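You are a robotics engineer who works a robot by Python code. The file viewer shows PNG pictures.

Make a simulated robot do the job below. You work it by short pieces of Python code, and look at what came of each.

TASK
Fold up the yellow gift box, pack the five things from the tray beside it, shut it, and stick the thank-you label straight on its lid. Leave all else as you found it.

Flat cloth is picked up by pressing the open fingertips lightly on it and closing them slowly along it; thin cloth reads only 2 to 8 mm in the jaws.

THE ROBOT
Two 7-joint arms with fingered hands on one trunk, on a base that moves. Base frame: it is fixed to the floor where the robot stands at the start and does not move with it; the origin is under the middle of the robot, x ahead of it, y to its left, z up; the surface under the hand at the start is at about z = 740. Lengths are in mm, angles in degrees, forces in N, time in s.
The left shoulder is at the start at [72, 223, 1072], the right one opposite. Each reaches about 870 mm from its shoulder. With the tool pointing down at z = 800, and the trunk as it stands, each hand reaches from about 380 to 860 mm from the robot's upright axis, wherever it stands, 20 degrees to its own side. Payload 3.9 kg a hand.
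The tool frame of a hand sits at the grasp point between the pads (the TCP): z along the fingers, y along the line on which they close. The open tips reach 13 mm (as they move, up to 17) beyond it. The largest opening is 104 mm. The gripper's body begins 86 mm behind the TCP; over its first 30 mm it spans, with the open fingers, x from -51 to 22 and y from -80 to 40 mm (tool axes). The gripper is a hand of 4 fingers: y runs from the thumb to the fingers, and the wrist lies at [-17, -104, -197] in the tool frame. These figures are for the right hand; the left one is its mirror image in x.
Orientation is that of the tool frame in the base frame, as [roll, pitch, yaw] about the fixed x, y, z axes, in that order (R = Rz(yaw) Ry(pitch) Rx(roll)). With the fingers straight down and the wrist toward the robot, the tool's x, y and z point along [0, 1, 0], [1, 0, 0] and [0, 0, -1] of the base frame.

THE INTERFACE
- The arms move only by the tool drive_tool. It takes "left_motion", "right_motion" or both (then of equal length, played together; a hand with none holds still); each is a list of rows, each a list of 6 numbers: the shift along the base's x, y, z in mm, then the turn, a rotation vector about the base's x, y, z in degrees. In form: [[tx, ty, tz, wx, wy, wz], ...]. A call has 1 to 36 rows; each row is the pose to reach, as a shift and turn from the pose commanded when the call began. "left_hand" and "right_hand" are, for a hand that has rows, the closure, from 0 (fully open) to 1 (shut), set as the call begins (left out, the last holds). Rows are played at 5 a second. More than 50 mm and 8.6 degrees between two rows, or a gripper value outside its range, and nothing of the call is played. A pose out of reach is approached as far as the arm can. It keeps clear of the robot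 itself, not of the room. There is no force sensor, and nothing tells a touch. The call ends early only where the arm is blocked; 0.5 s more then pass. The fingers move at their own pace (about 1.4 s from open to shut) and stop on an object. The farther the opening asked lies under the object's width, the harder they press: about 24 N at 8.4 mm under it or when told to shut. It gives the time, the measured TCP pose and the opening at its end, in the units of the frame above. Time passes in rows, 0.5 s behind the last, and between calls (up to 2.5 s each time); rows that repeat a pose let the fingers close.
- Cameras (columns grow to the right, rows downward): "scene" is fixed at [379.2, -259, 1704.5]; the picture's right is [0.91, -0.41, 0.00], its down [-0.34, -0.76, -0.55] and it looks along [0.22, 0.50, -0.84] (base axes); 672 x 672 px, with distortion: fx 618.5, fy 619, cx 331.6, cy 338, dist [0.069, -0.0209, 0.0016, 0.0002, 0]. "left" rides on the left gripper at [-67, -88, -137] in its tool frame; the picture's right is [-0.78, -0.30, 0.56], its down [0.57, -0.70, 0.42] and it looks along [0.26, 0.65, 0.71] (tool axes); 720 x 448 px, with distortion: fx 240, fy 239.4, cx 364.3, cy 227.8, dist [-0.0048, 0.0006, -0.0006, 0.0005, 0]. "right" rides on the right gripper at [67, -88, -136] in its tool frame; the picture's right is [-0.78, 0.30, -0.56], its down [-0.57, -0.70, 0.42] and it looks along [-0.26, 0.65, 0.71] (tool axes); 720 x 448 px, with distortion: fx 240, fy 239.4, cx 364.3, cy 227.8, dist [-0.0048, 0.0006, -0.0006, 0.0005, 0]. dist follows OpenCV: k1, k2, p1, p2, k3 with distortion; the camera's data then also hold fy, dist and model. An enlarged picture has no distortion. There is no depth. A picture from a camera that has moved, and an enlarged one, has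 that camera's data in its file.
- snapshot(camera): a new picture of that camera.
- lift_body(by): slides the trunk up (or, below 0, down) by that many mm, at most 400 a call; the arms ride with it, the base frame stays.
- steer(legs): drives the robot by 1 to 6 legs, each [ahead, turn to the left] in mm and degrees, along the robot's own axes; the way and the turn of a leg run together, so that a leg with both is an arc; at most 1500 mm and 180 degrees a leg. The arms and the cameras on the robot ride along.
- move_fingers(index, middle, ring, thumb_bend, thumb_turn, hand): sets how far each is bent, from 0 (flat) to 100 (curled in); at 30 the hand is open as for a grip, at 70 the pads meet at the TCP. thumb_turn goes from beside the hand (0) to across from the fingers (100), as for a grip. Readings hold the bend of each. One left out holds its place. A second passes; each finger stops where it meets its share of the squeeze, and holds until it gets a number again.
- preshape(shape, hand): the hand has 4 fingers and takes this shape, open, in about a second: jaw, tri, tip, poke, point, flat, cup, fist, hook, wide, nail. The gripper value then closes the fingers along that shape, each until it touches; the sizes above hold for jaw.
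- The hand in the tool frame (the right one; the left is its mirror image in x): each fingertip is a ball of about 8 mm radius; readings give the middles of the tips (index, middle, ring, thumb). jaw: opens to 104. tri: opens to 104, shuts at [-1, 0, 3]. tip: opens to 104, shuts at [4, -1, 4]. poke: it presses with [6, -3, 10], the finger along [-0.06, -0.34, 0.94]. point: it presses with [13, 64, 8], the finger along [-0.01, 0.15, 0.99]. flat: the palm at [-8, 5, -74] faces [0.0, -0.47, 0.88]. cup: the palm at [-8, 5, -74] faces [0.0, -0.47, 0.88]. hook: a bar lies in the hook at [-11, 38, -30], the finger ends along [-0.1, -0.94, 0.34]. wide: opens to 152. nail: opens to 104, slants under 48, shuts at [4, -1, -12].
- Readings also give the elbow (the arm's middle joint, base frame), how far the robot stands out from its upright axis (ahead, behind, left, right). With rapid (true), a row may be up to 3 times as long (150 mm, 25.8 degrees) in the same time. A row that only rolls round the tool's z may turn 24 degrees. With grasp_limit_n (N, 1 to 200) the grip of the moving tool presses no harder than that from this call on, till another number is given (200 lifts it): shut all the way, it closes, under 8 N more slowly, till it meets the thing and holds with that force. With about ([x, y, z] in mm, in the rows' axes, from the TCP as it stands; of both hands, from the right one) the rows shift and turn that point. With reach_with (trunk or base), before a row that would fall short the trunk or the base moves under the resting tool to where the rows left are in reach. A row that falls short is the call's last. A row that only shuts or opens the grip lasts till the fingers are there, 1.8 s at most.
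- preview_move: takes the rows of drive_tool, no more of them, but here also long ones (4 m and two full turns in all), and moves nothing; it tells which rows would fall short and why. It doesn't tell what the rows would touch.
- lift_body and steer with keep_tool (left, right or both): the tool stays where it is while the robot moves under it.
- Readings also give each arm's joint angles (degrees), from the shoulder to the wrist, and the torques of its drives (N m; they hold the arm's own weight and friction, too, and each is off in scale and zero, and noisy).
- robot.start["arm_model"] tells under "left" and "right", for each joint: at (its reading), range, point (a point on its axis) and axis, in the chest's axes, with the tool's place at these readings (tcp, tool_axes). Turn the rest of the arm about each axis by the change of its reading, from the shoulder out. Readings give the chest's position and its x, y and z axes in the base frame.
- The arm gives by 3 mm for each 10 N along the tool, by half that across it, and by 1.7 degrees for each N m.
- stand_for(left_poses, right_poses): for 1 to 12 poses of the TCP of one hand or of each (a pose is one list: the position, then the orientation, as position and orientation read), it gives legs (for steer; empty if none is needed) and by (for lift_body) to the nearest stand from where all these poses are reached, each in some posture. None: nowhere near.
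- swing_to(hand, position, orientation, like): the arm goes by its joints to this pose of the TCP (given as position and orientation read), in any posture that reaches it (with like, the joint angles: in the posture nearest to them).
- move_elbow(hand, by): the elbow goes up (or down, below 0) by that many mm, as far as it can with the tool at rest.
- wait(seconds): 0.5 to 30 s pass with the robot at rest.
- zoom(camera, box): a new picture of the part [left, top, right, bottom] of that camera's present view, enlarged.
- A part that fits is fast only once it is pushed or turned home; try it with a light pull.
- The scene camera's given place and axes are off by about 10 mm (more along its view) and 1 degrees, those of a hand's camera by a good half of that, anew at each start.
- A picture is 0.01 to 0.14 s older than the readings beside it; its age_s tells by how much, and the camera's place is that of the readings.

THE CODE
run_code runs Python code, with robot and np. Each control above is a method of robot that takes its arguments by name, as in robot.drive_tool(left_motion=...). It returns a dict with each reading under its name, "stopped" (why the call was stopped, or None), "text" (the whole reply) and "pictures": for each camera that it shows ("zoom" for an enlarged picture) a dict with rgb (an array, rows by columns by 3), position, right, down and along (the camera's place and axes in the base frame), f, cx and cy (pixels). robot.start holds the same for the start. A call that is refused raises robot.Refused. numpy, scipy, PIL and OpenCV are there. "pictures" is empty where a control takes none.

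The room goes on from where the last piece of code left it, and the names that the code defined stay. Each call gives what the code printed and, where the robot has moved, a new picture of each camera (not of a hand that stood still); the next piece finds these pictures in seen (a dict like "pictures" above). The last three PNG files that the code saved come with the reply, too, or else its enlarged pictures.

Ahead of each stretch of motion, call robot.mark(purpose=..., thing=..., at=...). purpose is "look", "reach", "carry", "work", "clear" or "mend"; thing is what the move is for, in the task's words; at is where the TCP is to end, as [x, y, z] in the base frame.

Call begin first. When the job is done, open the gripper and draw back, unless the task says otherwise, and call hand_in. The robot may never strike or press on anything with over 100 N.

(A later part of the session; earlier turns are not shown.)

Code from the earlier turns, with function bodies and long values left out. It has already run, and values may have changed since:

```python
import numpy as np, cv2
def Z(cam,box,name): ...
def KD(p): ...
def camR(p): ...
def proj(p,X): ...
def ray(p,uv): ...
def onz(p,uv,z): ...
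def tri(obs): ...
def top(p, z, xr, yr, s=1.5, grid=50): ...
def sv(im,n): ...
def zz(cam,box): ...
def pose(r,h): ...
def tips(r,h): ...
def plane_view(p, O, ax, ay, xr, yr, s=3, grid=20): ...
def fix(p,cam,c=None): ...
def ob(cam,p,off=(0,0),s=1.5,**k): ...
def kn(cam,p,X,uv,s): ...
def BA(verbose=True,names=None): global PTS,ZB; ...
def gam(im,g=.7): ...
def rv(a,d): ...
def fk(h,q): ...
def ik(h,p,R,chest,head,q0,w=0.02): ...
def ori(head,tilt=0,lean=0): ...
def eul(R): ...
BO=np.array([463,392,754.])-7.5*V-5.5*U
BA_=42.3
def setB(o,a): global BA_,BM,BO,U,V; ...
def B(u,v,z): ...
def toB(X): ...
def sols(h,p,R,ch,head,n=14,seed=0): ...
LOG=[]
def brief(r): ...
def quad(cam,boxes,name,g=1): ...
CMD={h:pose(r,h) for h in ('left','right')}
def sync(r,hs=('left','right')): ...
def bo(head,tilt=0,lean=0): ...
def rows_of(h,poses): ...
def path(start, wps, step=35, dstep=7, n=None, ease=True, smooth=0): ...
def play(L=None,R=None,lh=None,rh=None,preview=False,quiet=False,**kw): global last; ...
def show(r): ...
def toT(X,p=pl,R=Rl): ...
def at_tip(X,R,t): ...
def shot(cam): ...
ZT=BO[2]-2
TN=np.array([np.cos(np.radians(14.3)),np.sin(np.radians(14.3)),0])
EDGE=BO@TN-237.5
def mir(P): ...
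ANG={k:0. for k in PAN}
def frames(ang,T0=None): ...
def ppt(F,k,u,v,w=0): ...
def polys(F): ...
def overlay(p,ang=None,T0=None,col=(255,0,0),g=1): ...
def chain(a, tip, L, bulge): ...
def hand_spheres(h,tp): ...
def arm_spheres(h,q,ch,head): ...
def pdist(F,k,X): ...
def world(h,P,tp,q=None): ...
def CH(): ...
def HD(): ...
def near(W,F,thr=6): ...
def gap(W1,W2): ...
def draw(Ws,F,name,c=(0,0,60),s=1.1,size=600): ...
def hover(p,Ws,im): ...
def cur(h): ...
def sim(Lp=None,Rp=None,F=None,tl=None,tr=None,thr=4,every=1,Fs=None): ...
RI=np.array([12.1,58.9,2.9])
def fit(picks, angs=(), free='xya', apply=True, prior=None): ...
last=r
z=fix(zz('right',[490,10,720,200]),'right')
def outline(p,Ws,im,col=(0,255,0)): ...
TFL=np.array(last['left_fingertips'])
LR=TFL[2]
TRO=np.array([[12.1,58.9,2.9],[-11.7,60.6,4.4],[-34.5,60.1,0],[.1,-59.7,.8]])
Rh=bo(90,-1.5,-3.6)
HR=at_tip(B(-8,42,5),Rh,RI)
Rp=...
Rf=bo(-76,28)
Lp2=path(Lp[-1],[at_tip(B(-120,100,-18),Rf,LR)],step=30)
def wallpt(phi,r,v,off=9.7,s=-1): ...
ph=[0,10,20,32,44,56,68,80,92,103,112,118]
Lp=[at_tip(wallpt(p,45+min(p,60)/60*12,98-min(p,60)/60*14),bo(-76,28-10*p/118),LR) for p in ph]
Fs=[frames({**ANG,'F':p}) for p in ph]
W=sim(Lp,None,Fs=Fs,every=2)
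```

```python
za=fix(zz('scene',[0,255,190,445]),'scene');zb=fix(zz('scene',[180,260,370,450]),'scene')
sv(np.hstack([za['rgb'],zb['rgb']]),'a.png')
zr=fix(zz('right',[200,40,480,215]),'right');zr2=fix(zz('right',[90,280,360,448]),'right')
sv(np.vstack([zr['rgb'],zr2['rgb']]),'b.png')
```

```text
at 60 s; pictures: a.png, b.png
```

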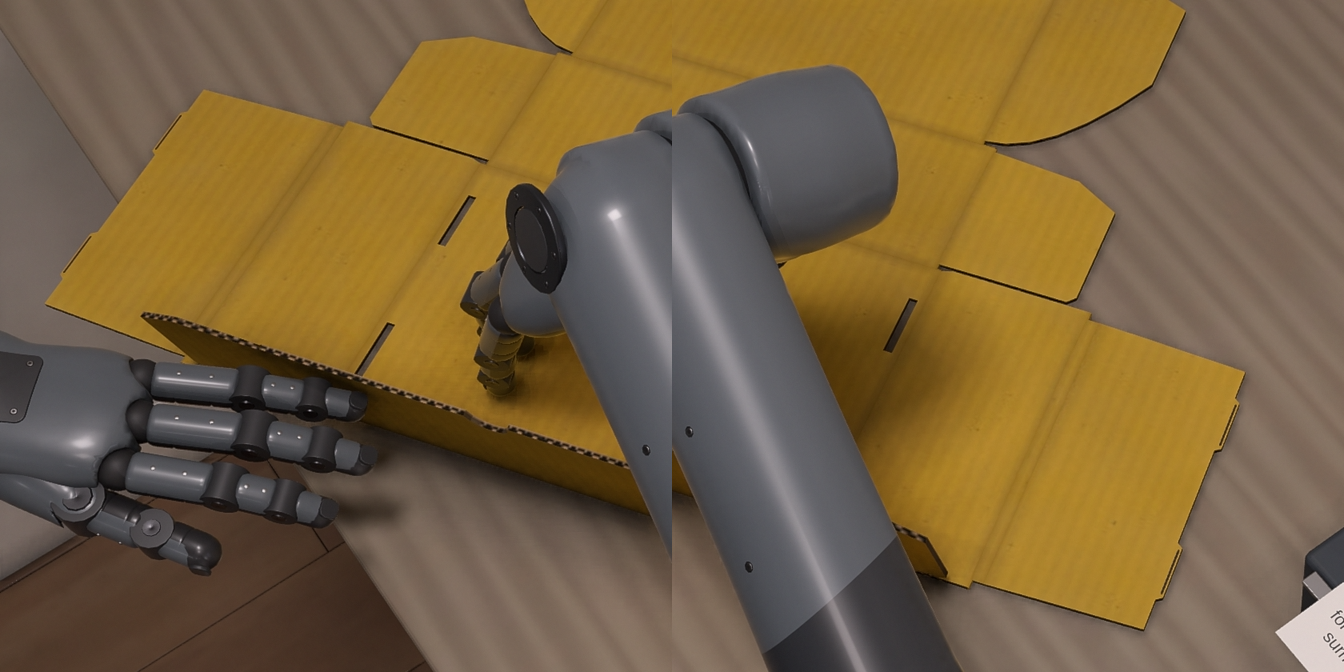

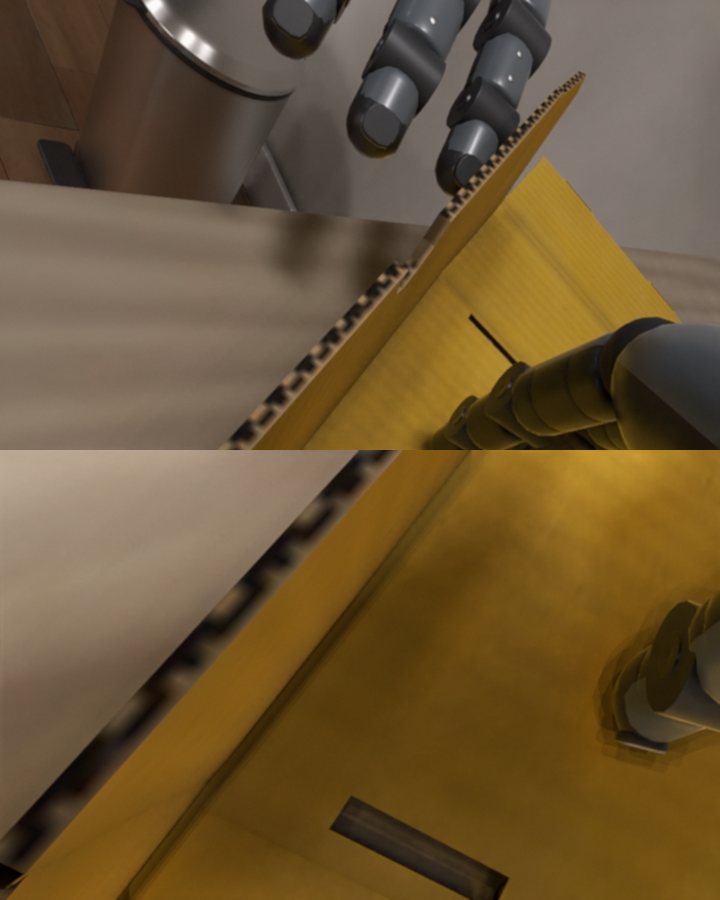

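```python
ANG['F']=90
pk=[(za,'base',73.2,287.5,204,90),(za,'base',-73.2,287.5,45,304),(za,'base',80.4,203,348,121),(za,'base',141.5,192.2,420,42),
(zb,'base',73.2,-287.5,1245-672,371),(zb,'base',-73.2,-287.5,1144-672,628),(zb,'base',141.5,-192.2,1115-672,213),(zb,'base',283.3,-181.2,1185-672,10),
(za,'F',-160,11,466,412),(za,'F',-160,-11,510,427),(za,'eLF',-141.5,192.2,143,313),(zr,'eLF',-141.5,192.2,586,73),(zr,'F',-160,11,447,220),(zb,'eRF',-141.5,-192.2,930-672,539)]
fit(pk,('F','eLF','eRF'))
show(last);print(EDGE-BO@TN,TN@BM,BA_)
```

```text
shift [31.4 -1.5  0.   0.   0.  -4.7] {'F': np.float64(79.9), 'eLF': np.float64(1.7), 'eRF': np.float64(-0.3)} res mm [0.8 0.5 0.5 1.6 0.2 0.8 0.5 0.5 0.6 1.2 0.1 9.8 1.6 1.5]
t=56.2 stopped=None base=[0.8, 6.4, 41.8] chest=[-0.7, 0.2, 1073.7]
 left B[-162.8  143.     5.7] w=95.9 bend=[1.0, 0.0, 0.0, 33.0, 1.0] q=[-6, 92, -24, 140, 108, -20, -48] elbow=[-281.4, 439.4, 1072.8]
 right B[-25.9 -16.2  12.5] w=93.0 bend=[32.0, 29.0, 30.0, 36.0, 97.0] q=[36, 22, -35, 99, 65, -84, -46] elbow=[395.2, -32.7, 869.6]
   left err [ 0.5 -1.6  2.3] [-0.  -0.2 -0.5] tips [[-152.1, 59.9, 58.9], [-123.4, 57.4, 57.7], [-100.1, 74.2, 59.9], [-190.8, 92.6, 67.2]]
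   right err [0.4 1.3 2.3] [ 0.4 -0.3 -0.3] tips [[-41.3, 41.9, 8.7], [-19.0, 45.3, 7.8], [3.9, 46.3, 13.7], [-21.0, -75.7, 12.4]]
-158.6294767074972 [ 0.8 -0.5  0. ] 46.2960943610415
at 60 s; pictures: none, as the robot has not moved
```

```python
Lp=path(CMD['left'],[at_tip(wallpt(48,60,72),bo(-72,18),LR)],n=4)
Rp=[CMD['right']]*2+path(CMD['right'],[(CMD['right'][0]+[0,0,9],CMD['right'][1]),(B(8,-14,22),bo(90,0,0))],n=4)
robot.mark(purpose='mend',thing='yellow gift box',at=B(8,-14,-8).tolist())
r=play(Lp,Rp,quiet=True)
r=robot.preshape(shape='wide',hand='right');last=r;LOG.append(r);show(r);print(r['right_fingertips'])
za=fix(zz('scene',[0,255,190,445]),'scene');zb=fix(zz('scene',[180,260,370,450]),'scene')
sv(np.hstack([overlay(za),overlay(zb)]),'a.png')
```

```text
t=62.4 stopped=None base=[0.8, 6.4, 41.8] chest=[0.2, -0.1, 1070.6]
 left B[-187.5  138.8  -14. ] w=95.9 bend=[1.0, 0.0, 0.0, 33.0, 1.0] q=[-7, 94, -30, 143, 104, -14, -48] elbow=[-281.9, 438.5, 1076.2]
 right B[  8.2 -13.2  20.6] w=150.2 bend=[14.0, 16.0, 15.0, 0.0, 96.0] q=[42, 19, -33, 90, 68, -85, -44] elbow=[403.6, -5.9, 886.6]
   left err [ 2.3 -1.  -0.6] [-0.2 -0.2 -0.2] tips [[-177.4, 55.7, 39.3], [-148.7, 53.0, 38.2], [-124.9, 69.2, 38.8], [-215.1, 89.0, 47.1]]
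   right err [ 0.2  0.8 -1.4] [ 0.1 -0.2  0.3] tips [[-7.6, 68.3, 33.2], [19.0, 69.7, 34.7], [44.3, 67.9, 35.8], [9.0, -95.9, 34.8]]
[[15.3, 81.6, -12.5], [-11.3, 82.9, -13.9], [-36.6, 81.0, -14.9], [-0.4, -82.6, -14.3]]
at 62 s; pictures: scene, right, left, a.png
```

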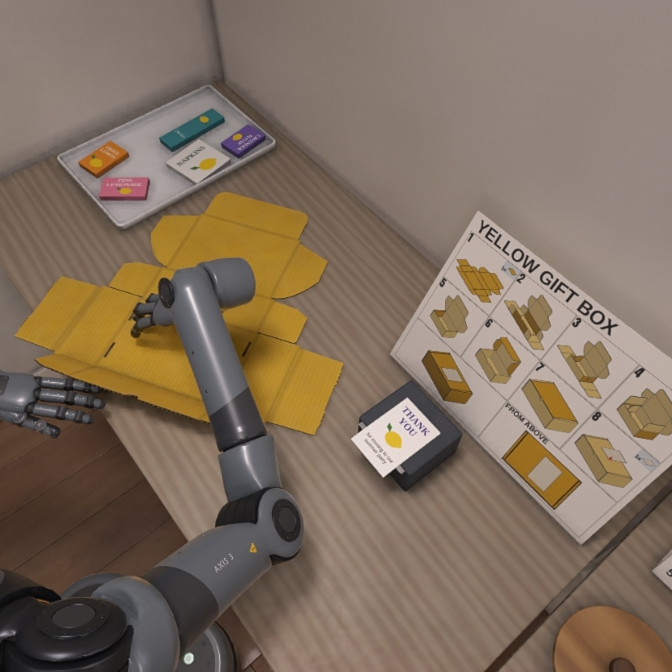

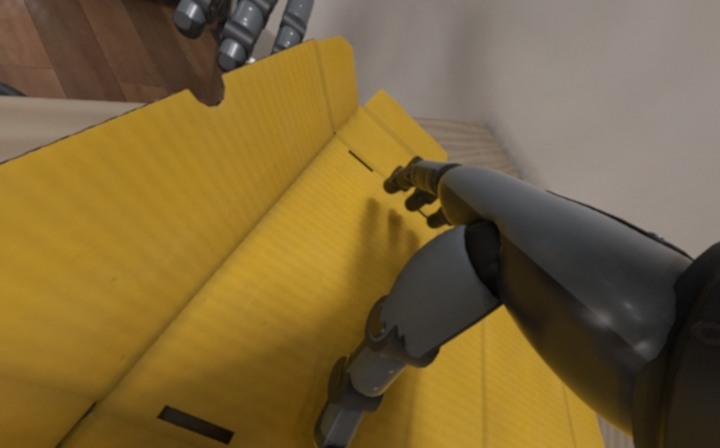

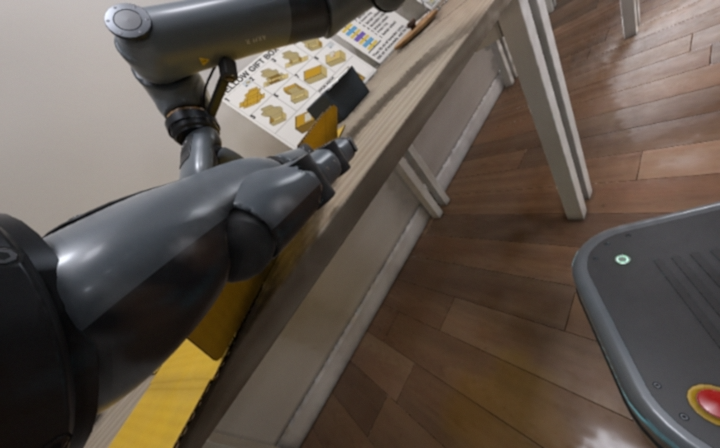

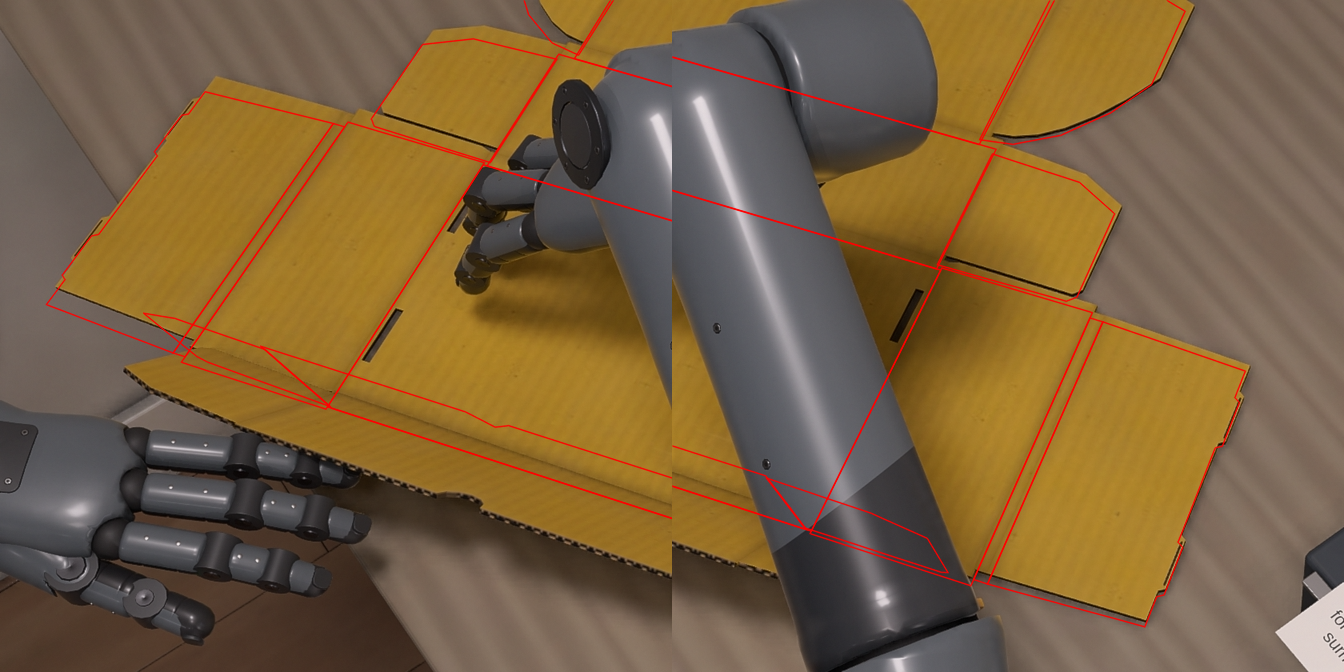

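```python
pk=[(za,'base',73.2,287.5,216,75),(za,'base',-73.2,287.5,56,289),(za,'base',80.4,203,359,109),
(zb,'base',73.2,-287.5,1250-672,365),(zb,'base',-73.2,-287.5,1148-672,620),(zb,'base',141.5,-192.2,1122-672,207),
(za,'F',-160,11,438,492),(za,'F',-160,-11,482,508),(za,'eLF',-141.5,192.2,125,366)]
fit(pk,('F','eLF'))
print(near(cur('left'),frames(ANG),10),EDGE-BO@TN)
```

```text
shift [ 7.1 -0.4  0.   0.   0.  -0.6] {'F': np.float64(47.6), 'eLF': np.float64(1.6)} res mm [1.7 0.8 0.3 0.2 0.9 0.5 0.4 0.5 0.6]
{'F/ringP': 3.7, 'F/ringM': 2.6, 'F/ringT': 2.6, 'eLF/ringP': 7.6, 'eLF/ringM': 7.9} -164.85504727543974
at 62 s; pictures: none, as the robot has not moved
```

```python
TRW=np.array(last['right_fingertips'])
Rh=bo(90,0,2.4)
Rp=path(CMD['right'],[(B(22,-12,4),Rh),(B(22,-12,-11),Rh)],n=6)
robot.mark(purpose='work',thing='front wall of the yellow gift box',at=B(-100,150,-8).tolist())
r=play(None,Rp);print(r['right_fingertips'])
ph=[55,66,78,90,102,114,125,134,140]
Lp=[at_tip(wallpt(p,62,70),bo(-72,18-8*(p-48)/92),LR) for p in ph]
Fs=[frames({**ANG,'F':p}) for p in ph]
W=sim(Lp,None,Fs=Fs,every=2);print(near(cur('right'),Fs[-1],12))
```

```text
t=64.1 stopped=None base=[0.7, 6.4, 41.8] chest=[-0.9, -1.0, 1070.4]
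 left B[-196.4  136.3  -14.5] w=95.9 bend=[1.0, 0.0, 1.0, 33.0, 1.0] q=[-7, 94, -30, 143, 104, -14, -48] elbow=[-281.9, 438.5, 1076.2]
 right B[ 23.5 -10.5  -7.1] w=151.5 bend=[14.0, 15.0, 12.0, 0.0, 96.0] q=[45, 16, -33, 78, 69, -82, -49] elbow=[398.4, 13.8, 893.5]
   left err [ 2.1 -1.7 -1.1] [-0.2 -0.2 -0.2] tips [[-185.3, 53.3, 38.8], [-156.6, 50.9, 37.7], [-133.2, 69.6, 37.4], [-223.4, 86.3, 46.6]]
   right err [1.5 1.5 3.9] [ 0.5 -0.5 -0.1] tips [[8.5, 71.6, 8.1], [35.1, 74.2, 7.3], [61.2, 72.5, 9.8], [24.2, -95.3, 6.6]]
[[15.6, 82.2, -14.0], [-11.1, 84.8, -14.0], [-37.1, 83.2, -17.4], [-0.3, -84.7, -14.5]]
0 gap (116.9, 'ringT', 'idxM')  L {'F/ringP': 0.4, 'F/ringM': -1.5, 'F/ringT': -1.5}
2 gap (98.2, 'ringT', 'idxP')  L {'F/ringM': 2.4, 'F/ringT': 0.6}
4 gap (74.2, 'ringT', 'idxP')  L {'F/ringT': 0.7}
6 gap (49.8, 'ringT', 'idxP')  L {'F/ringT': 0.6}
8 gap (34.9, 'ringT', 'idxM')  L {'F/ringT': 0.5}
q {'left': array([ 14.8,  82.3, -35.4, 130.7,  93.8, -35.6, -31.8]), 'right': array([ 45.4,  16. , -33.6,  77.5,  68.9, -82.3, -48.8])}
{'base/idxT': 0.4, 'base/midT': -0.4, 'base/ringT': 2.1, 'base/thT': -1.2, 'table/idxT': 2.4, 'table/midT': 1.6, 'table/ringT': 4.1, 'table/thT': 0.8}
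at 64 s; pictures: scene, right
```

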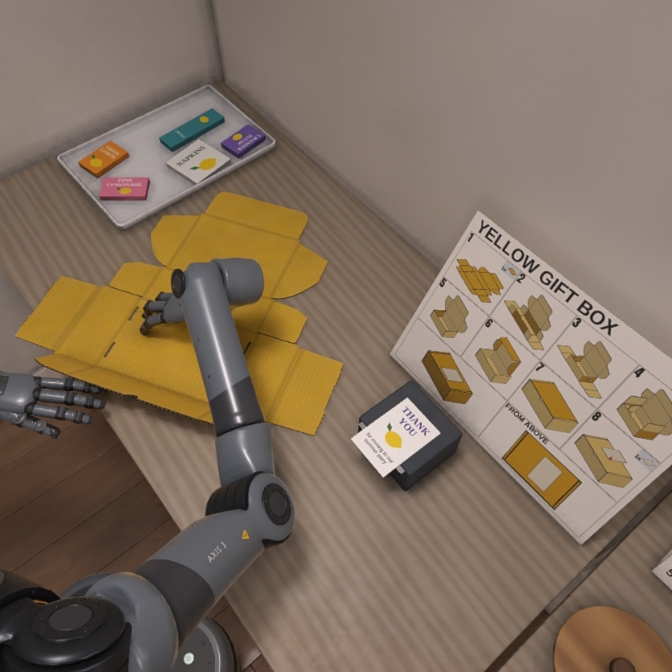

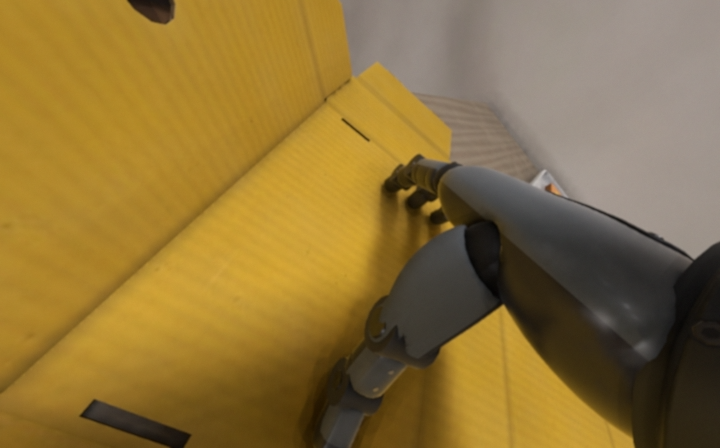

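```python
r=play(Lp,[(B(22,-12,-13),Rh)]);print(r['right_fingertips'],r['left_fingertips'])
ANG['F']=140
za=fix(zz('scene',[0,255,190,445]),'scene');zb=fix(zz('scene',[180,260,370,450]),'scene')
sv(np.hstack([overlay(za),overlay(zb)]),'a.png');sv(overlay(shot('right')),'b.png')
```

```text
t=66.4 stopped=None base=[0.8, 6.4, 41.8] chest=[-1.4, -1.5, 1070.4]
 left B[-103.2  142.3    9.9] w=95.9 bend=[1.0, 0.0, 0.0, 33.0, 1.0] q=[14, 82, -35, 131, 94, -36, -32] elbow=[-238.4, 463.3, 1024.6]
 right B[ 23.3 -10.4  -6.7] w=151.7 bend=[14.0, 15.0, 12.0, 0.0, 96.0] q=[45, 16, -33, 78, 69, -82, -49] elbow=[400.3, 13.7, 893.3]
   left err [-0.  -1.6  1.9] [-0.2 -0.5 -0.4] tips [[-91.5, 52.8, 51.3], [-62.9, 50.3, 48.8], [-37.6, 65.4, 54.2], [-128.8, 84.8, 64.9]]
   right err [1.3 1.6 6.3] [ 0.6 -0.8 -0.3] tips [[8.5, 71.7, 8.6], [35.4, 74.5, 7.0], [61.2, 72.4, 10.5], [23.3, -94.3, 6.6]]
[[15.6, 82.2, -14.0], [-11.4, 85.1, -13.1], [-37.1, 83.2, -17.4], [0.0, -83.7, -14.2]] [[-15.7, 94.8, -25.0], [10.8, 105.2, -20.3], [39.5, 99.5, -26.7], [-41.4, 56.1, -46.0]]
at 66 s; pictures: scene, left, a.png, b.png
```

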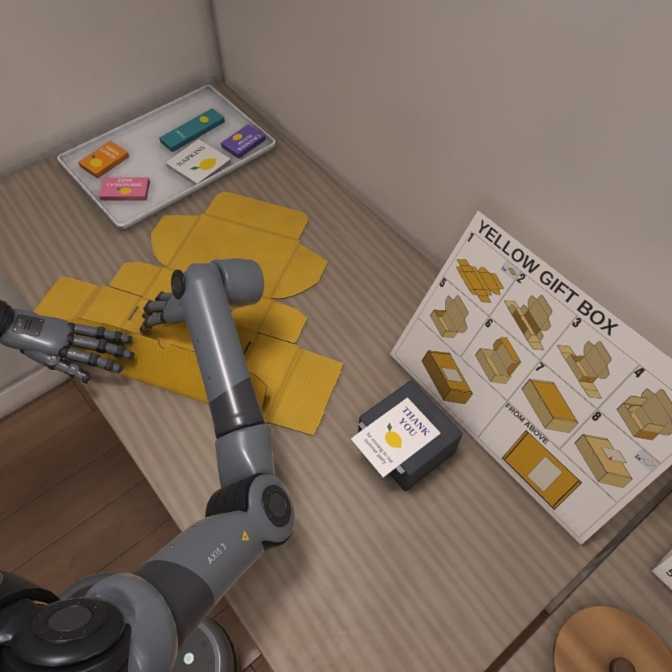

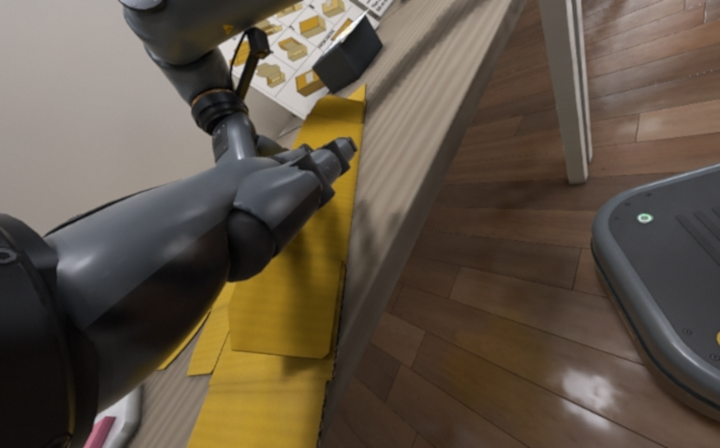

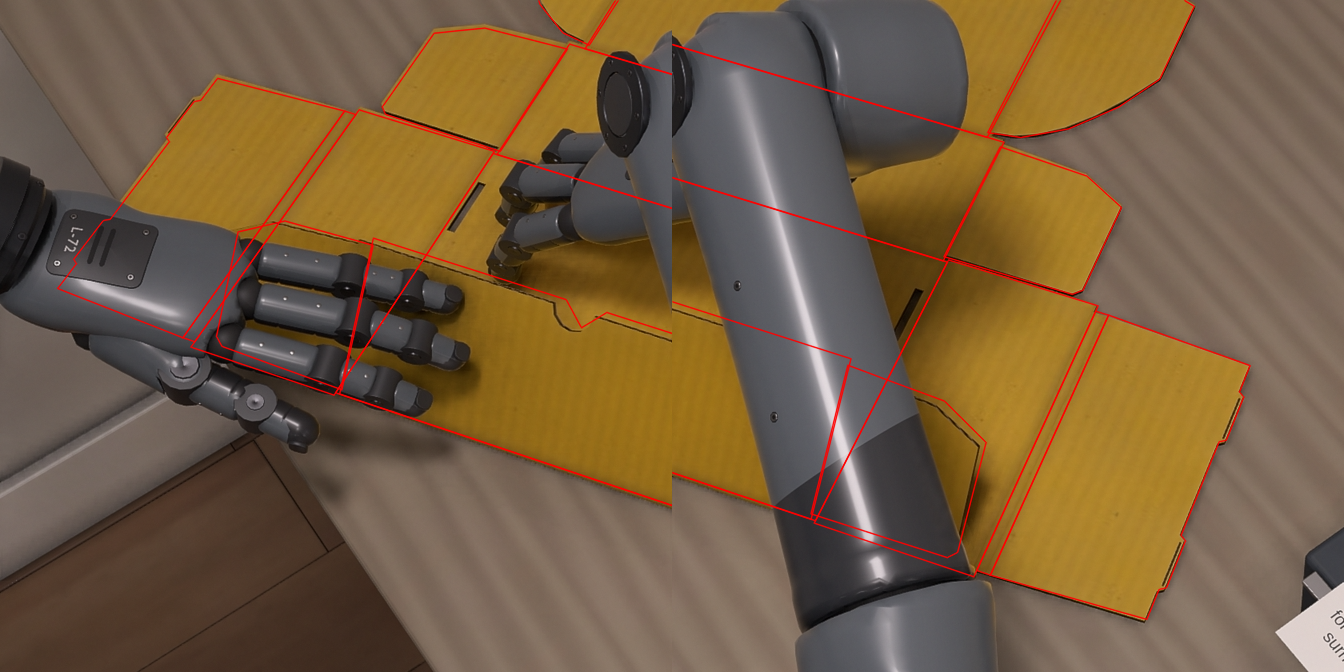

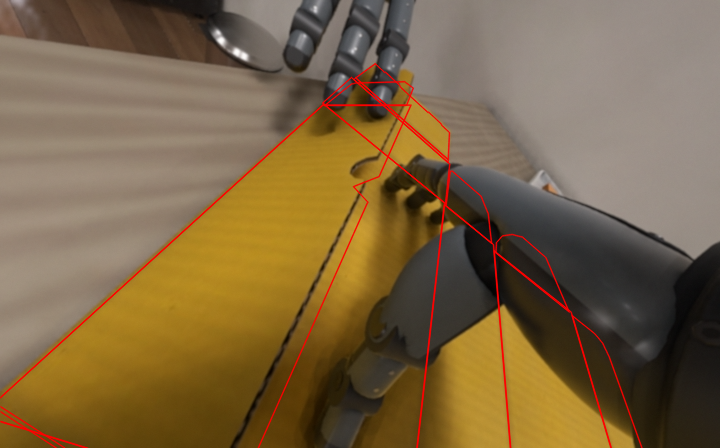

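```python
TFL=np.array(last['left_fingertips'])
Lp=path(CMD['left'],[at_tip(wallpt(115,62,85),bo(-72,12),LR),at_tip(wallpt(92,58,115),bo(-70,12),LR),at_tip(B(-110,168,48),bo(-66,10),LR)],step=16,smooth=.8)
robot.mark(purpose='reach',thing='left front ear of the yellow gift box',at=Lp[-1][0].tolist())
play(Lp,preview=True)
r=play(Lp)
ANG['F']=90
za=fix(zz('scene',[0,255,190,445]),'scene');zb=fix(zz('scene',[180,260,370,450]),'scene')
sv(np.hstack([overlay(za),overlay(zb)]),'a.png');sv(overlay(shot('right')),'b.png')
```

```text
every row is in reach
left fingertips at the last pose, as now bent (base frame): [[172.0, 386.0, 793.0], [191.0, 407.0, 789.0], [194.0, 436.0, 794.0], [124.0, 377.0, 807.0]]
t=68.9 stopped=None base=[0.8, 6.4, 41.8] chest=[-1.1, -1.1, 1070.3]
 left B[-180.2  234.2    7.3] w=95.9 bend=[1.0, 0.0, 0.0, 33.0, 1.0] q=[-13, 117, -17, 133, 164, -18, -89] elbow=[-248.0, 428.7, 1190.6]
 right B[23.6 -9.9 -6.9] w=151.7 bend=[14.0, 15.0, 12.0, 0.0, 96.0] q=[45, 16, -33, 78, 69, -82, -49] elbow=[399.5, 14.3, 889.9]
   left err [ 2.6 -0.4 -1.4] [ 0.1 -0.3  0.2] tips [[-158.3, 146.5, 48.3], [-129.6, 147.2, 45.6], [-107.6, 167.5, 47.8], [-198.9, 174.0, 62.1]]
   right err [1.6 2.1 6.1] [ 0.7 -0.6 -0.1] tips [[8.5, 72.2, 8.6], [35.8, 74.5, 7.5], [61.3, 73.1, 10.3], [24.1, -94.2, 6.7]]
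at 69 s; pictures: scene, left, a.png, b.png
```

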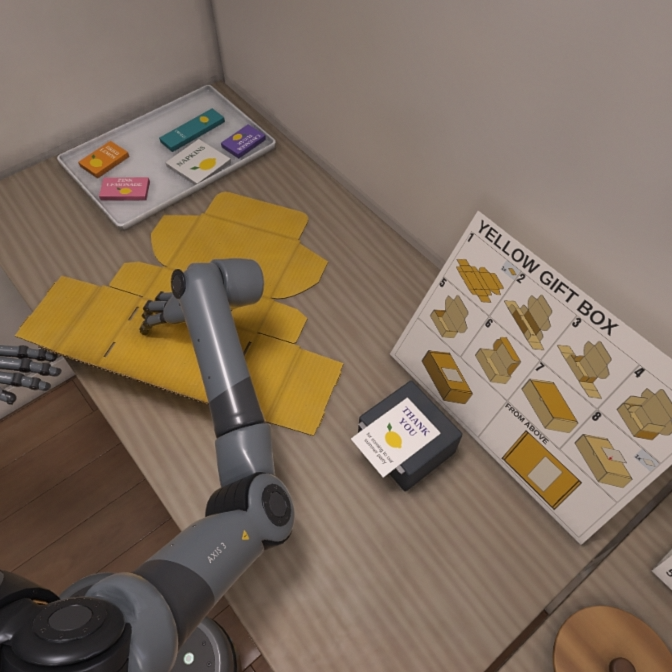

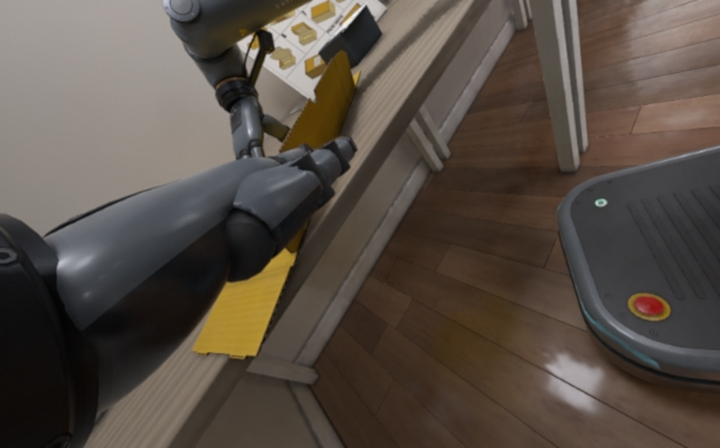

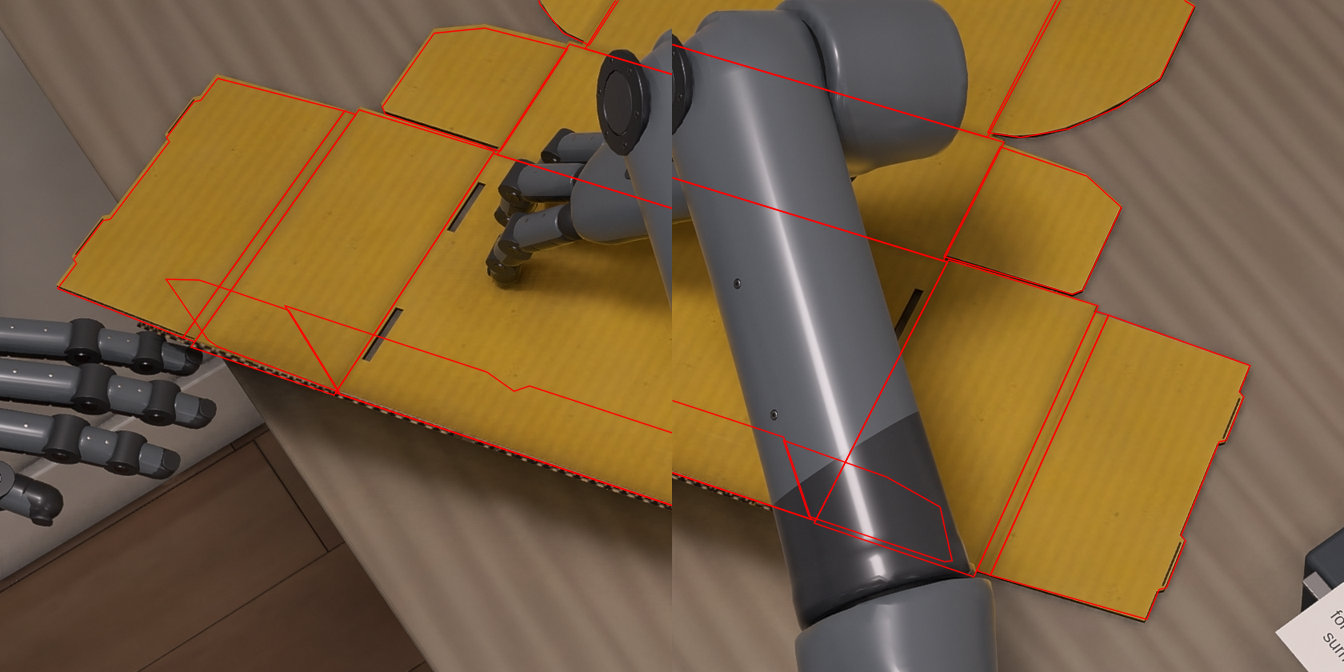

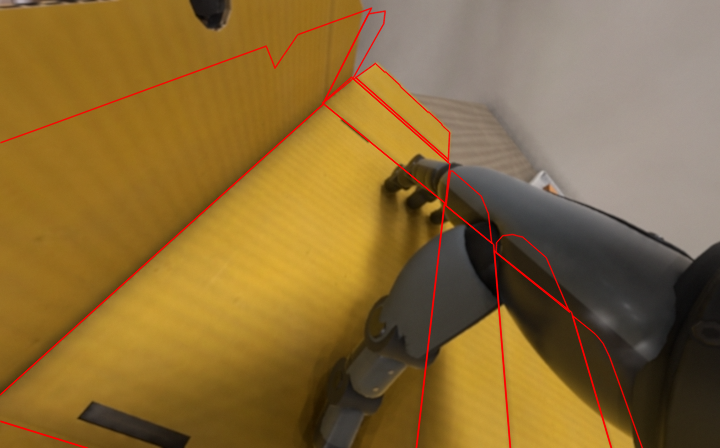

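```python
zc=fix(zz('scene',[20,330,160,470]),'scene')
zr=fix(zz('right',[160,0,400,150]),'right');zl=fix(zz('left',[250,30,430,180]),'left')
ANG['F']=67;ANG['eLF']=0
sv(overlay(zc),'a.png');sv(np.vstack([overlay(zr),overlay(zl,g=.7)]),'b.png')
```

```text
at 69 s; pictures: a.png, b.png
```

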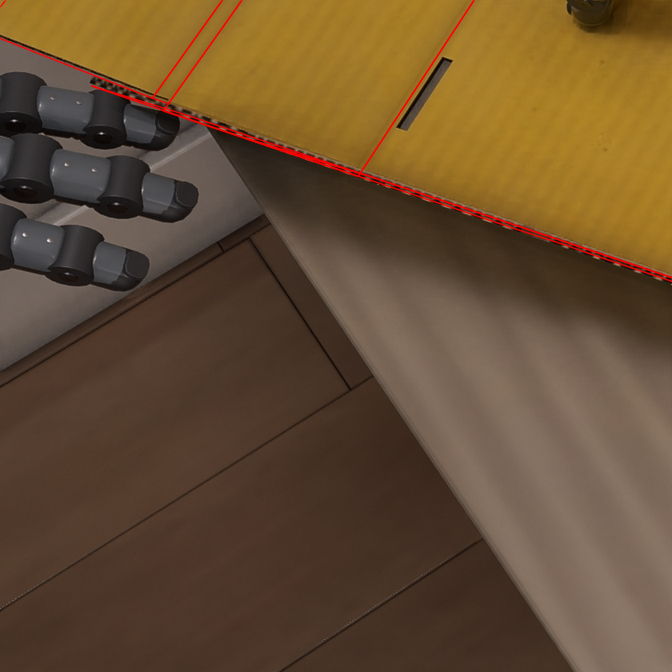

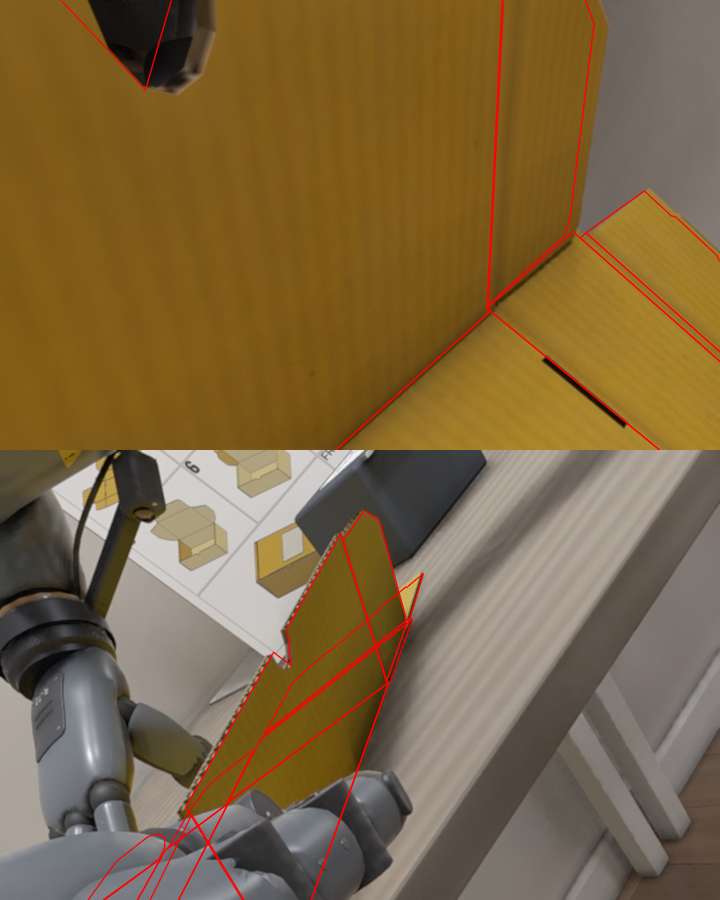

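```python
ANG['F']=67;ANG['eLF']=2
sv(top(fix(zz('scene',[50,70,290,310]),'scene'),ZT+14,(250,850),(600,1200),1.5,grid=25),'a.png')
Bsave=(BO.copy(),BA_)
C42=rv([0,0,1],42)
setB(C42@[500,10,0]+[0,0,BO[2]],58)
print('shift',(BO-Bsave[0]),'c',EDGE-BO@TN,TN@BM,B(389,104,0),B(283,181,0))
LI=TFL[0];RIW=TRW[0]
qL0=np.array([20,79,-17,96,118,-67,-59.]);qR0=np.array(last['right_joint angles'])
for nm,h,P in [('ins','left',at_tip(B(120,100,12),bo(-88,20),LI)),('up','left',at_tip(B(90,80,58),bo(-88,10),LI)),('over','left',at_tip(B(38,70,48),bo(-88,10),LI)),
  ('hold','right',at_tip(B(-5,10,5),bo(85,0,-38),RIW)),('hold2','right',at_tip(B(-5,10,5),bo(75,0,-38),RIW)),('pinch','right',(B(-100,50,55),bo(0,15))),('lift','right',(B(-100,50,115),bo(0,15)))]:
    q,e=ik(h,*P,CH(),HD(),qL0 if h=='left' else qR0);W=world(h,P,TFL if h=='left' else TRW,q)
    A={**ANG,'K':{'ins':0,'up':90,'over':140,'hold':135,'hold2':135}.get(nm,0)}
    print(nm,q,round(e,1),'elbow',fk(h,q)[2][3]+[0,0,1072],near(W,frames(A),10))
B2=(BO.copy(),BA_);setB(*Bsave)
```

```text
shift [-23.4 -55.6   0. ] c -128.44714896944663 [ 0.7 -0.7  0. ] [482.8 727.  743.2] [361.4 677.9 743.2]
ins [ 25.3  54.3 -28.6  86.  111.  -57.5 -69. ] 0.0 elbow [204.6 438.8 926.4] {'K/idxT': 4.3, 'K/midM': 8.3, 'K/midT': 3.4, 'lid/midT': 9.2, 'lid/ringT': 7.5, 'dL/ringT': 9.1, 'table/idxT': 6.3, 'table/midT': 5.4, 'table/ringT': 9.5}
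up [ 27.5  63.6 -31.3 104.1 100.6 -56.8 -46.9] 0.0 elbow [199.2 463.9 966. ] {'K/idxP': 0.6, 'K/idxM': 0.2, 'K/idxT': 0.2, 'K/thT': 7.9, 'lid/idxP': 1.0, 'lid/idxM': 0.3, 'lid/idxT': 5.5, 'eLB/idxP': 2.9, 'eLB/idxM': 2.9, 'eLB/thB': 3.8, 'eLB/thM': -5.4, 'eLB/thT': -4.1, 'dL/idxP': 0.2, 'dL/idxM': 0.3, 'dL/thM': 6.8, 'dL/thT': 7.7, 'dL/palm': 4.6}
over [ 20.2  66.9 -30.7 115.6  95.7 -51.4 -40.9] 0.0 elbow [169.6 476.3 966. ] {'K/idxM': 8.2, 'K/idxT': 0.7, 'K/thT': 2.4, 'lid/thT': -5.0, 'eLB/thM': 8.0, 'eLB/thT': 5.6, 'dL/thM': 5.0, 'dL/thT': -6.1}
hold [ 11.2  32.6 -28.6 121.5  51.  -61.6 -69.8] 0.0 elbow [ 154.4 -363.8  831.2] {'base/idxM': 8.3, 'base/idxT': -2.7, 'K/ringP': 9.4, 'K/ringM': -7.0, 'K/ringT': -6.6, 'lid/ringP': -9.0, 'lid/ringM': -8.5, 'lid/ringT': -4.0, 'lid/palm': -15.1, 'lid/wrist': -12.0, 'tuck/wrist': 6.7, 'tuck/j6': -7.6, 'tuck/fore': -8.2, 'dR/palm': -15.1, 'dR/wrist': -21.7, 'dR/j6': 6.1, 'sR/thT': 8.3, 'table/idxT': -0.7}
hold2 [  6.   30.3 -30.8 125.9  36.  -60.6 -58.1] 0.0 elbow [ 127.3 -354.4  818.8] {'base/idxM': 8.3, 'base/idxT': -2.7, 'K/ringM': -5.5, 'K/ringT': -5.5, 'lid/ringP': -6.2, 'lid/ringM': -6.2, 'lid/ringT': -4.1, 'lid/palm': -7.0, 'lid/wrist': -3.5, 'tuck/wrist': 1.3, 'tuck/j6': 9.2, 'dR/palm': 0.0, 'dR/wrist': -3.9, 'sR/thT': 8.3, 'table/idxT': -0.7}
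pinch [ -5.2  10.3 -59.6 132.6 -32.1 -80.1  36.4] 0.0 elbow [  57.4 -249.4  782.8] {}
lift [  5.2   7.7 -59.6 137.4 -27.8 -93.9  35.9] 0.0 elbow [ 112.1 -235.4  784.6] {}
at 69 s; pictures: a.png
```

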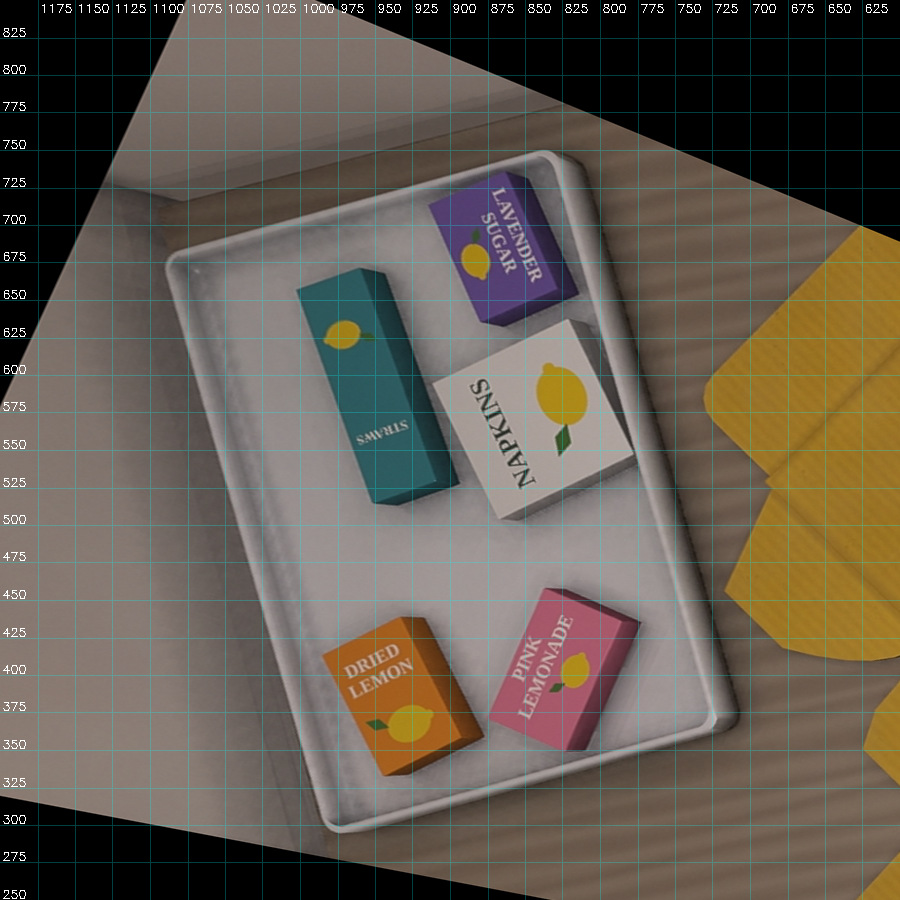

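```python
B1=(BO.copy(),BA_);B2=(C42@[525,-5,0]+[0,0,BO[2]],58.)
def inB(b,f):
    s=(BO.copy(),BA_);setB(*b)
    try: return f()
    finally: setB(*s)
Rpin=bo(0,20)
Ppin=wallpt(69,54,52,1)
zt_=Rpin[:,2]
Rp=path(CMD['right'],[(B(20,-12,25),bo(88,0,2)),(B(-25,0,95),bo(60,6)),(B(-90,35,120),bo(20,15)),(Ppin-zt_*58,Rpin),(Ppin,Rpin)],step=28,dstep=7,smooth=.8)
Lw=inB(B2,lambda:at_tip(B(120,245,105),bo(-86,18),LI))
Lp=path(CMD['left'],[at_tip(B(-140,215,100),bo(-66,8),LI),at_tip(B(-30,260,112),bo(-70,12),LI),Lw],step=30,smooth=.8)
TRH=np.array([[10,40,5],[-11,41,6],[-33,40,2],[0,-41,4.]])
print(len(Lp),len(Rp))
W=sim(Lp,Rp,every=2,tr=TRH,thr=8)
play(Lp,Rp,preview=True)
draw([W['left'],W['right']],frames(ANG),'a.png',c=(-40,120,60),s=.9)
```

```text
12 18
0 gap (171.7, 'ringT', 'idxP')  L {'eLF/ringM': 1.4, 'eLF/ringT': -3.1} R {'base/idxM': -0.1, 'base/idxT': -8.8, 'base/midM': -1.8, 'base/midT': -7.0, 'base/ringM': 1.0, 'base/ringT': -8.2, 'base/thM': 3.6, 'base/thT': -9.1, 'table/idxM': 1.9, 'table/idxT': -7.7, 'table/midM': 0.2, 'table/midT': -8.1, 'table/ringM': 3.0, 'table/ringT': -7.7, 'table/thM': 5.6, 'table/thT': -7.8}
2 gap (185.9, 'midT', 'idxP')  L {} R {}
4 gap (185.6, 'midT', 'idxM')  L {} R {}
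6 gap (184.3, 'midT', 'idxM')  L {} R {}
8 gap (184.3, 'idxT', 'idxM')  L {} R {}
10 gap (173.5, 'idxT', 'idxT')  L {} R {}
12 gap (177.3, 'idxT', 'idxT')  L {} R {}
14 gap (182.1, 'idxT', 'idxT')  L {} R {}
16 gap (175.1, 'idxT', 'idxM')  L {} R {}
17 gap (174.5, 'idxT', 'idxM')  L {} R {}
q {'left': array([ 42. ,  83.1, -50.6,  83.3, 145.8, -59.9, -82. ]), 'right': array([ 15.5,   7.5, -63.7, 113.9, -34.3, -87.3,  61. ])}
every row is in reach
left fingertips at the last pose, as now bent (base frame): [[250.0, 579.0, 848.0], [273.0, 598.0, 846.0], [278.0, 627.0, 847.0], [200.0, 578.0, 856.0]]
right fingertips at the last pose, as now bent (base frame): [[322.0, 425.0, 834.0], [341.0, 408.0, 835.0], [359.0, 389.0, 838.0], [223.0, 303.0, 779.0]]
at 69 s; pictures: scene, a.png
```

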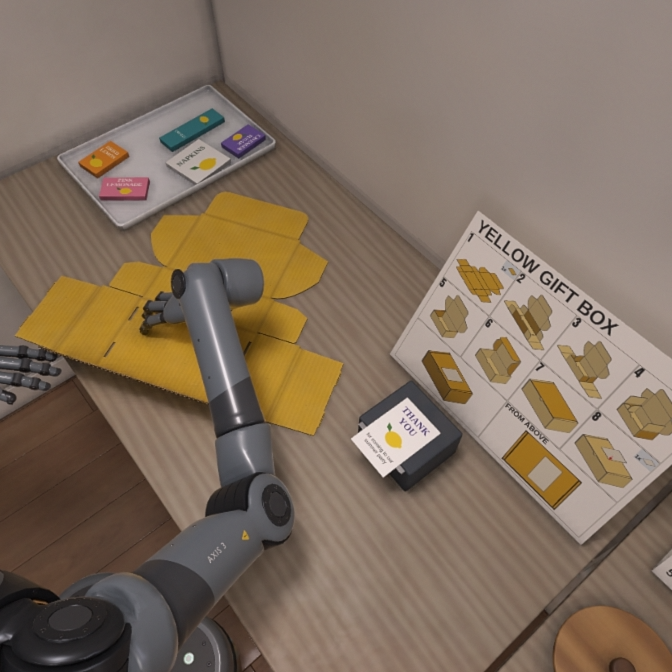

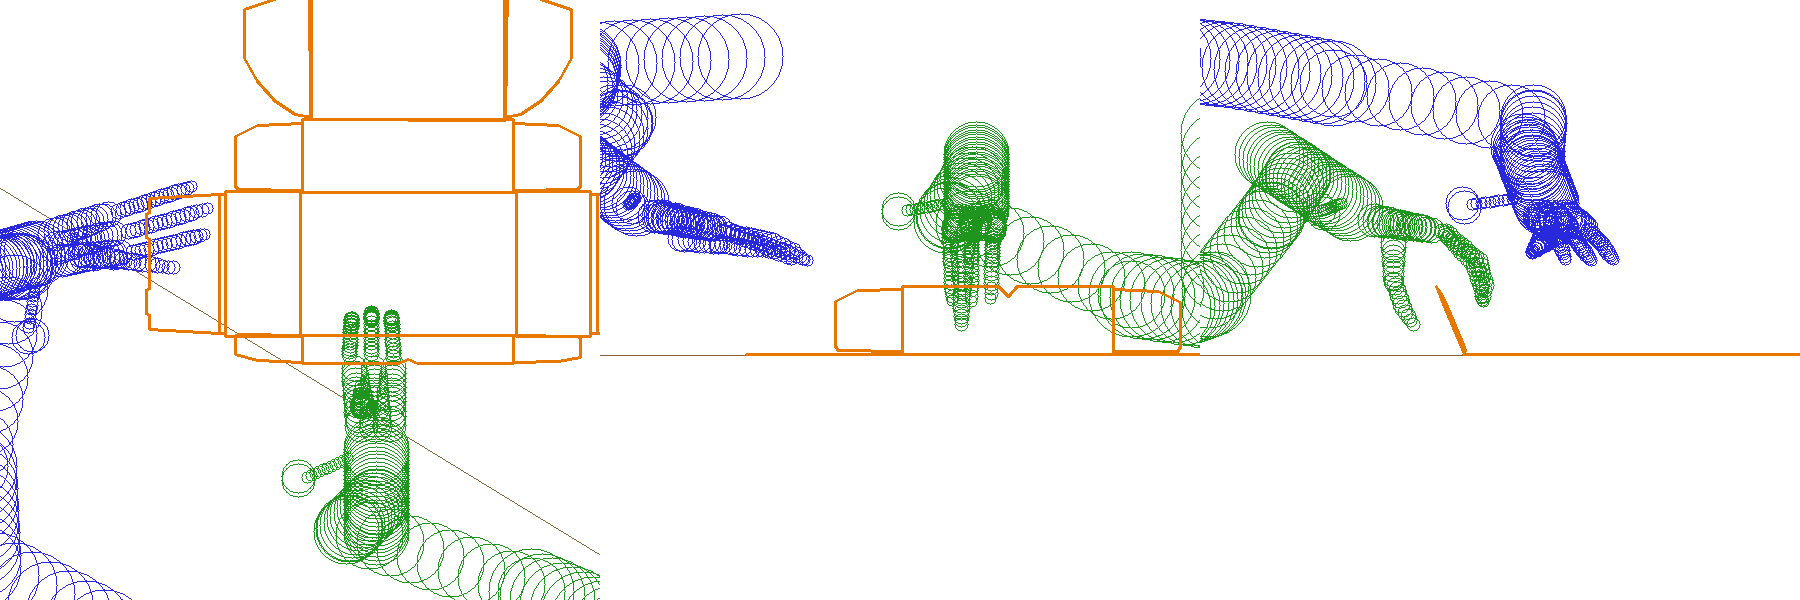

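```python
robot.mark(purpose='reach',thing='front wall of the yellow gift box',at=Ppin.tolist())
r=robot.move_elbow(hand='right',by=40);last=r;LOG.append(r);brief(r)
st=(B(22,-12,8),Rh)
Rp=[st]+path(st,[(B(15,-10,40),bo(85,1,2)),(B(-25,0,98),bo(60,6)),(B(-90,35,120),bo(20,15)),(Ppin-zt_*58,Rpin),(Ppin,Rpin)],step=30,dstep=7,smooth=.8)
Lp=path(CMD['left'],[at_tip(B(-168,195,66),bo(-66,9),LI),at_tip(B(-125,235,108),bo(-67,9),LI),at_tip(B(-30,260,112),bo(-70,12),LI),Lw],step=30,smooth=.8)
W=sim(Lp,Rp,every=4,tr=TRH,thr=8)
r=play(Lp,Rp,rh=0.45)
print(r['right_fingertips'])
sv(np.vstack([overlay(shot('right')),overlay(shot('left'))]),'b.png')
```

```text
t=69.8 stopped=None base=[0.7, 6.4, 41.8] chest=[-0.3, -0.2, 1072.9]
 left B[-180.4  234.1    7.4] w=95.9 bend=[1.0, 0.0, 0.0, 33.0, 1.0] q=[-13, 117, -16, 133, 163, -18, -88] elbow=[-251.0, 432.6, 1190.0]
 right B[ 23.1 -10.9  -7.1] w=151.7 bend=[14.0, 16.0, 12.0, 0.0, 96.0] q=[52, 26, -47, 79, 82, -72, -46] elbow=[432.3, 2.7, 931.7]
0 gap (175.4, 'ringT', 'idxP')  L {'eLF/ringM': 5.6, 'eLF/ringT': 2.0} R {'base/idxT': -4.3, 'base/midT': -6.2, 'base/ringT': -3.1, 'base/thT': -3.8, 'table/idxT': -2.3, 'table/midT': -4.2, 'table/ringT': -1.1, 'table/thT': -1.8}
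4 gap (196.6, 'midT', 'idxM')  L {} R {}
8 gap (185.5, 'idxT', 'idxM')  L {} R {}
12 gap (176.9, 'idxT', 'idxT')  L {} R {}
16 gap (175.1, 'idxT', 'idxM')  L {} R {}
17 gap (174.5, 'idxT', 'idxM')  L {} R {}
q {'left': array([ 47.2,  84.3, -58.2,  82.9, 149.9, -58.7, -84.7]), 'right': array([ 27.7,  16.1, -70.8, 116.1, -24.4, -93.1,  73.4])}
t=73.8 stopped=None base=[0.8, 6.4, 41.8] chest=[0.6, 0.3, 1072.0]
 left B[ 23.3 309.4  51.7] w=95.9 bend=[1.0, 0.0, 0.0, 33.0, 1.0] q=[43, 84, -53, 84, 147, -59, -82] elbow=[-187.2, 493.8, 1069.0]
 right B[-101.    52.2   50.3] w=82.2 bend=[38.0, 38.0, 38.0, 39.0, 98.0] q=[31, 18, -73, 117, -22, -94, 76] elbow=[356.0, -44.9, 833.9]
   left err [-1.2 -0.4 -0.2] [0.4 0.2 0.2] tips [[31.9, 225.6, 104.2], [60.6, 222.3, 102.8], [85.0, 239.7, 103.6], [-5.0, 259.7, 112.6]]
   right err [-1.7  0.2  0.2] [-0.1 -0.1 -0. ] tips [[-53.9, 63.9, 63.5], [-52.4, 41.9, 64.1], [-55.0, 18.3, 67.5], [-146.8, 52.3, 30.2]]
[[11.7, 48.8, 3.8], [-10.3, 50.4, 3.8], [-33.9, 49.2, -0.3], [0.1, -49.9, 3.1]]
at 74 s; pictures: scene, right, left, b.png
```

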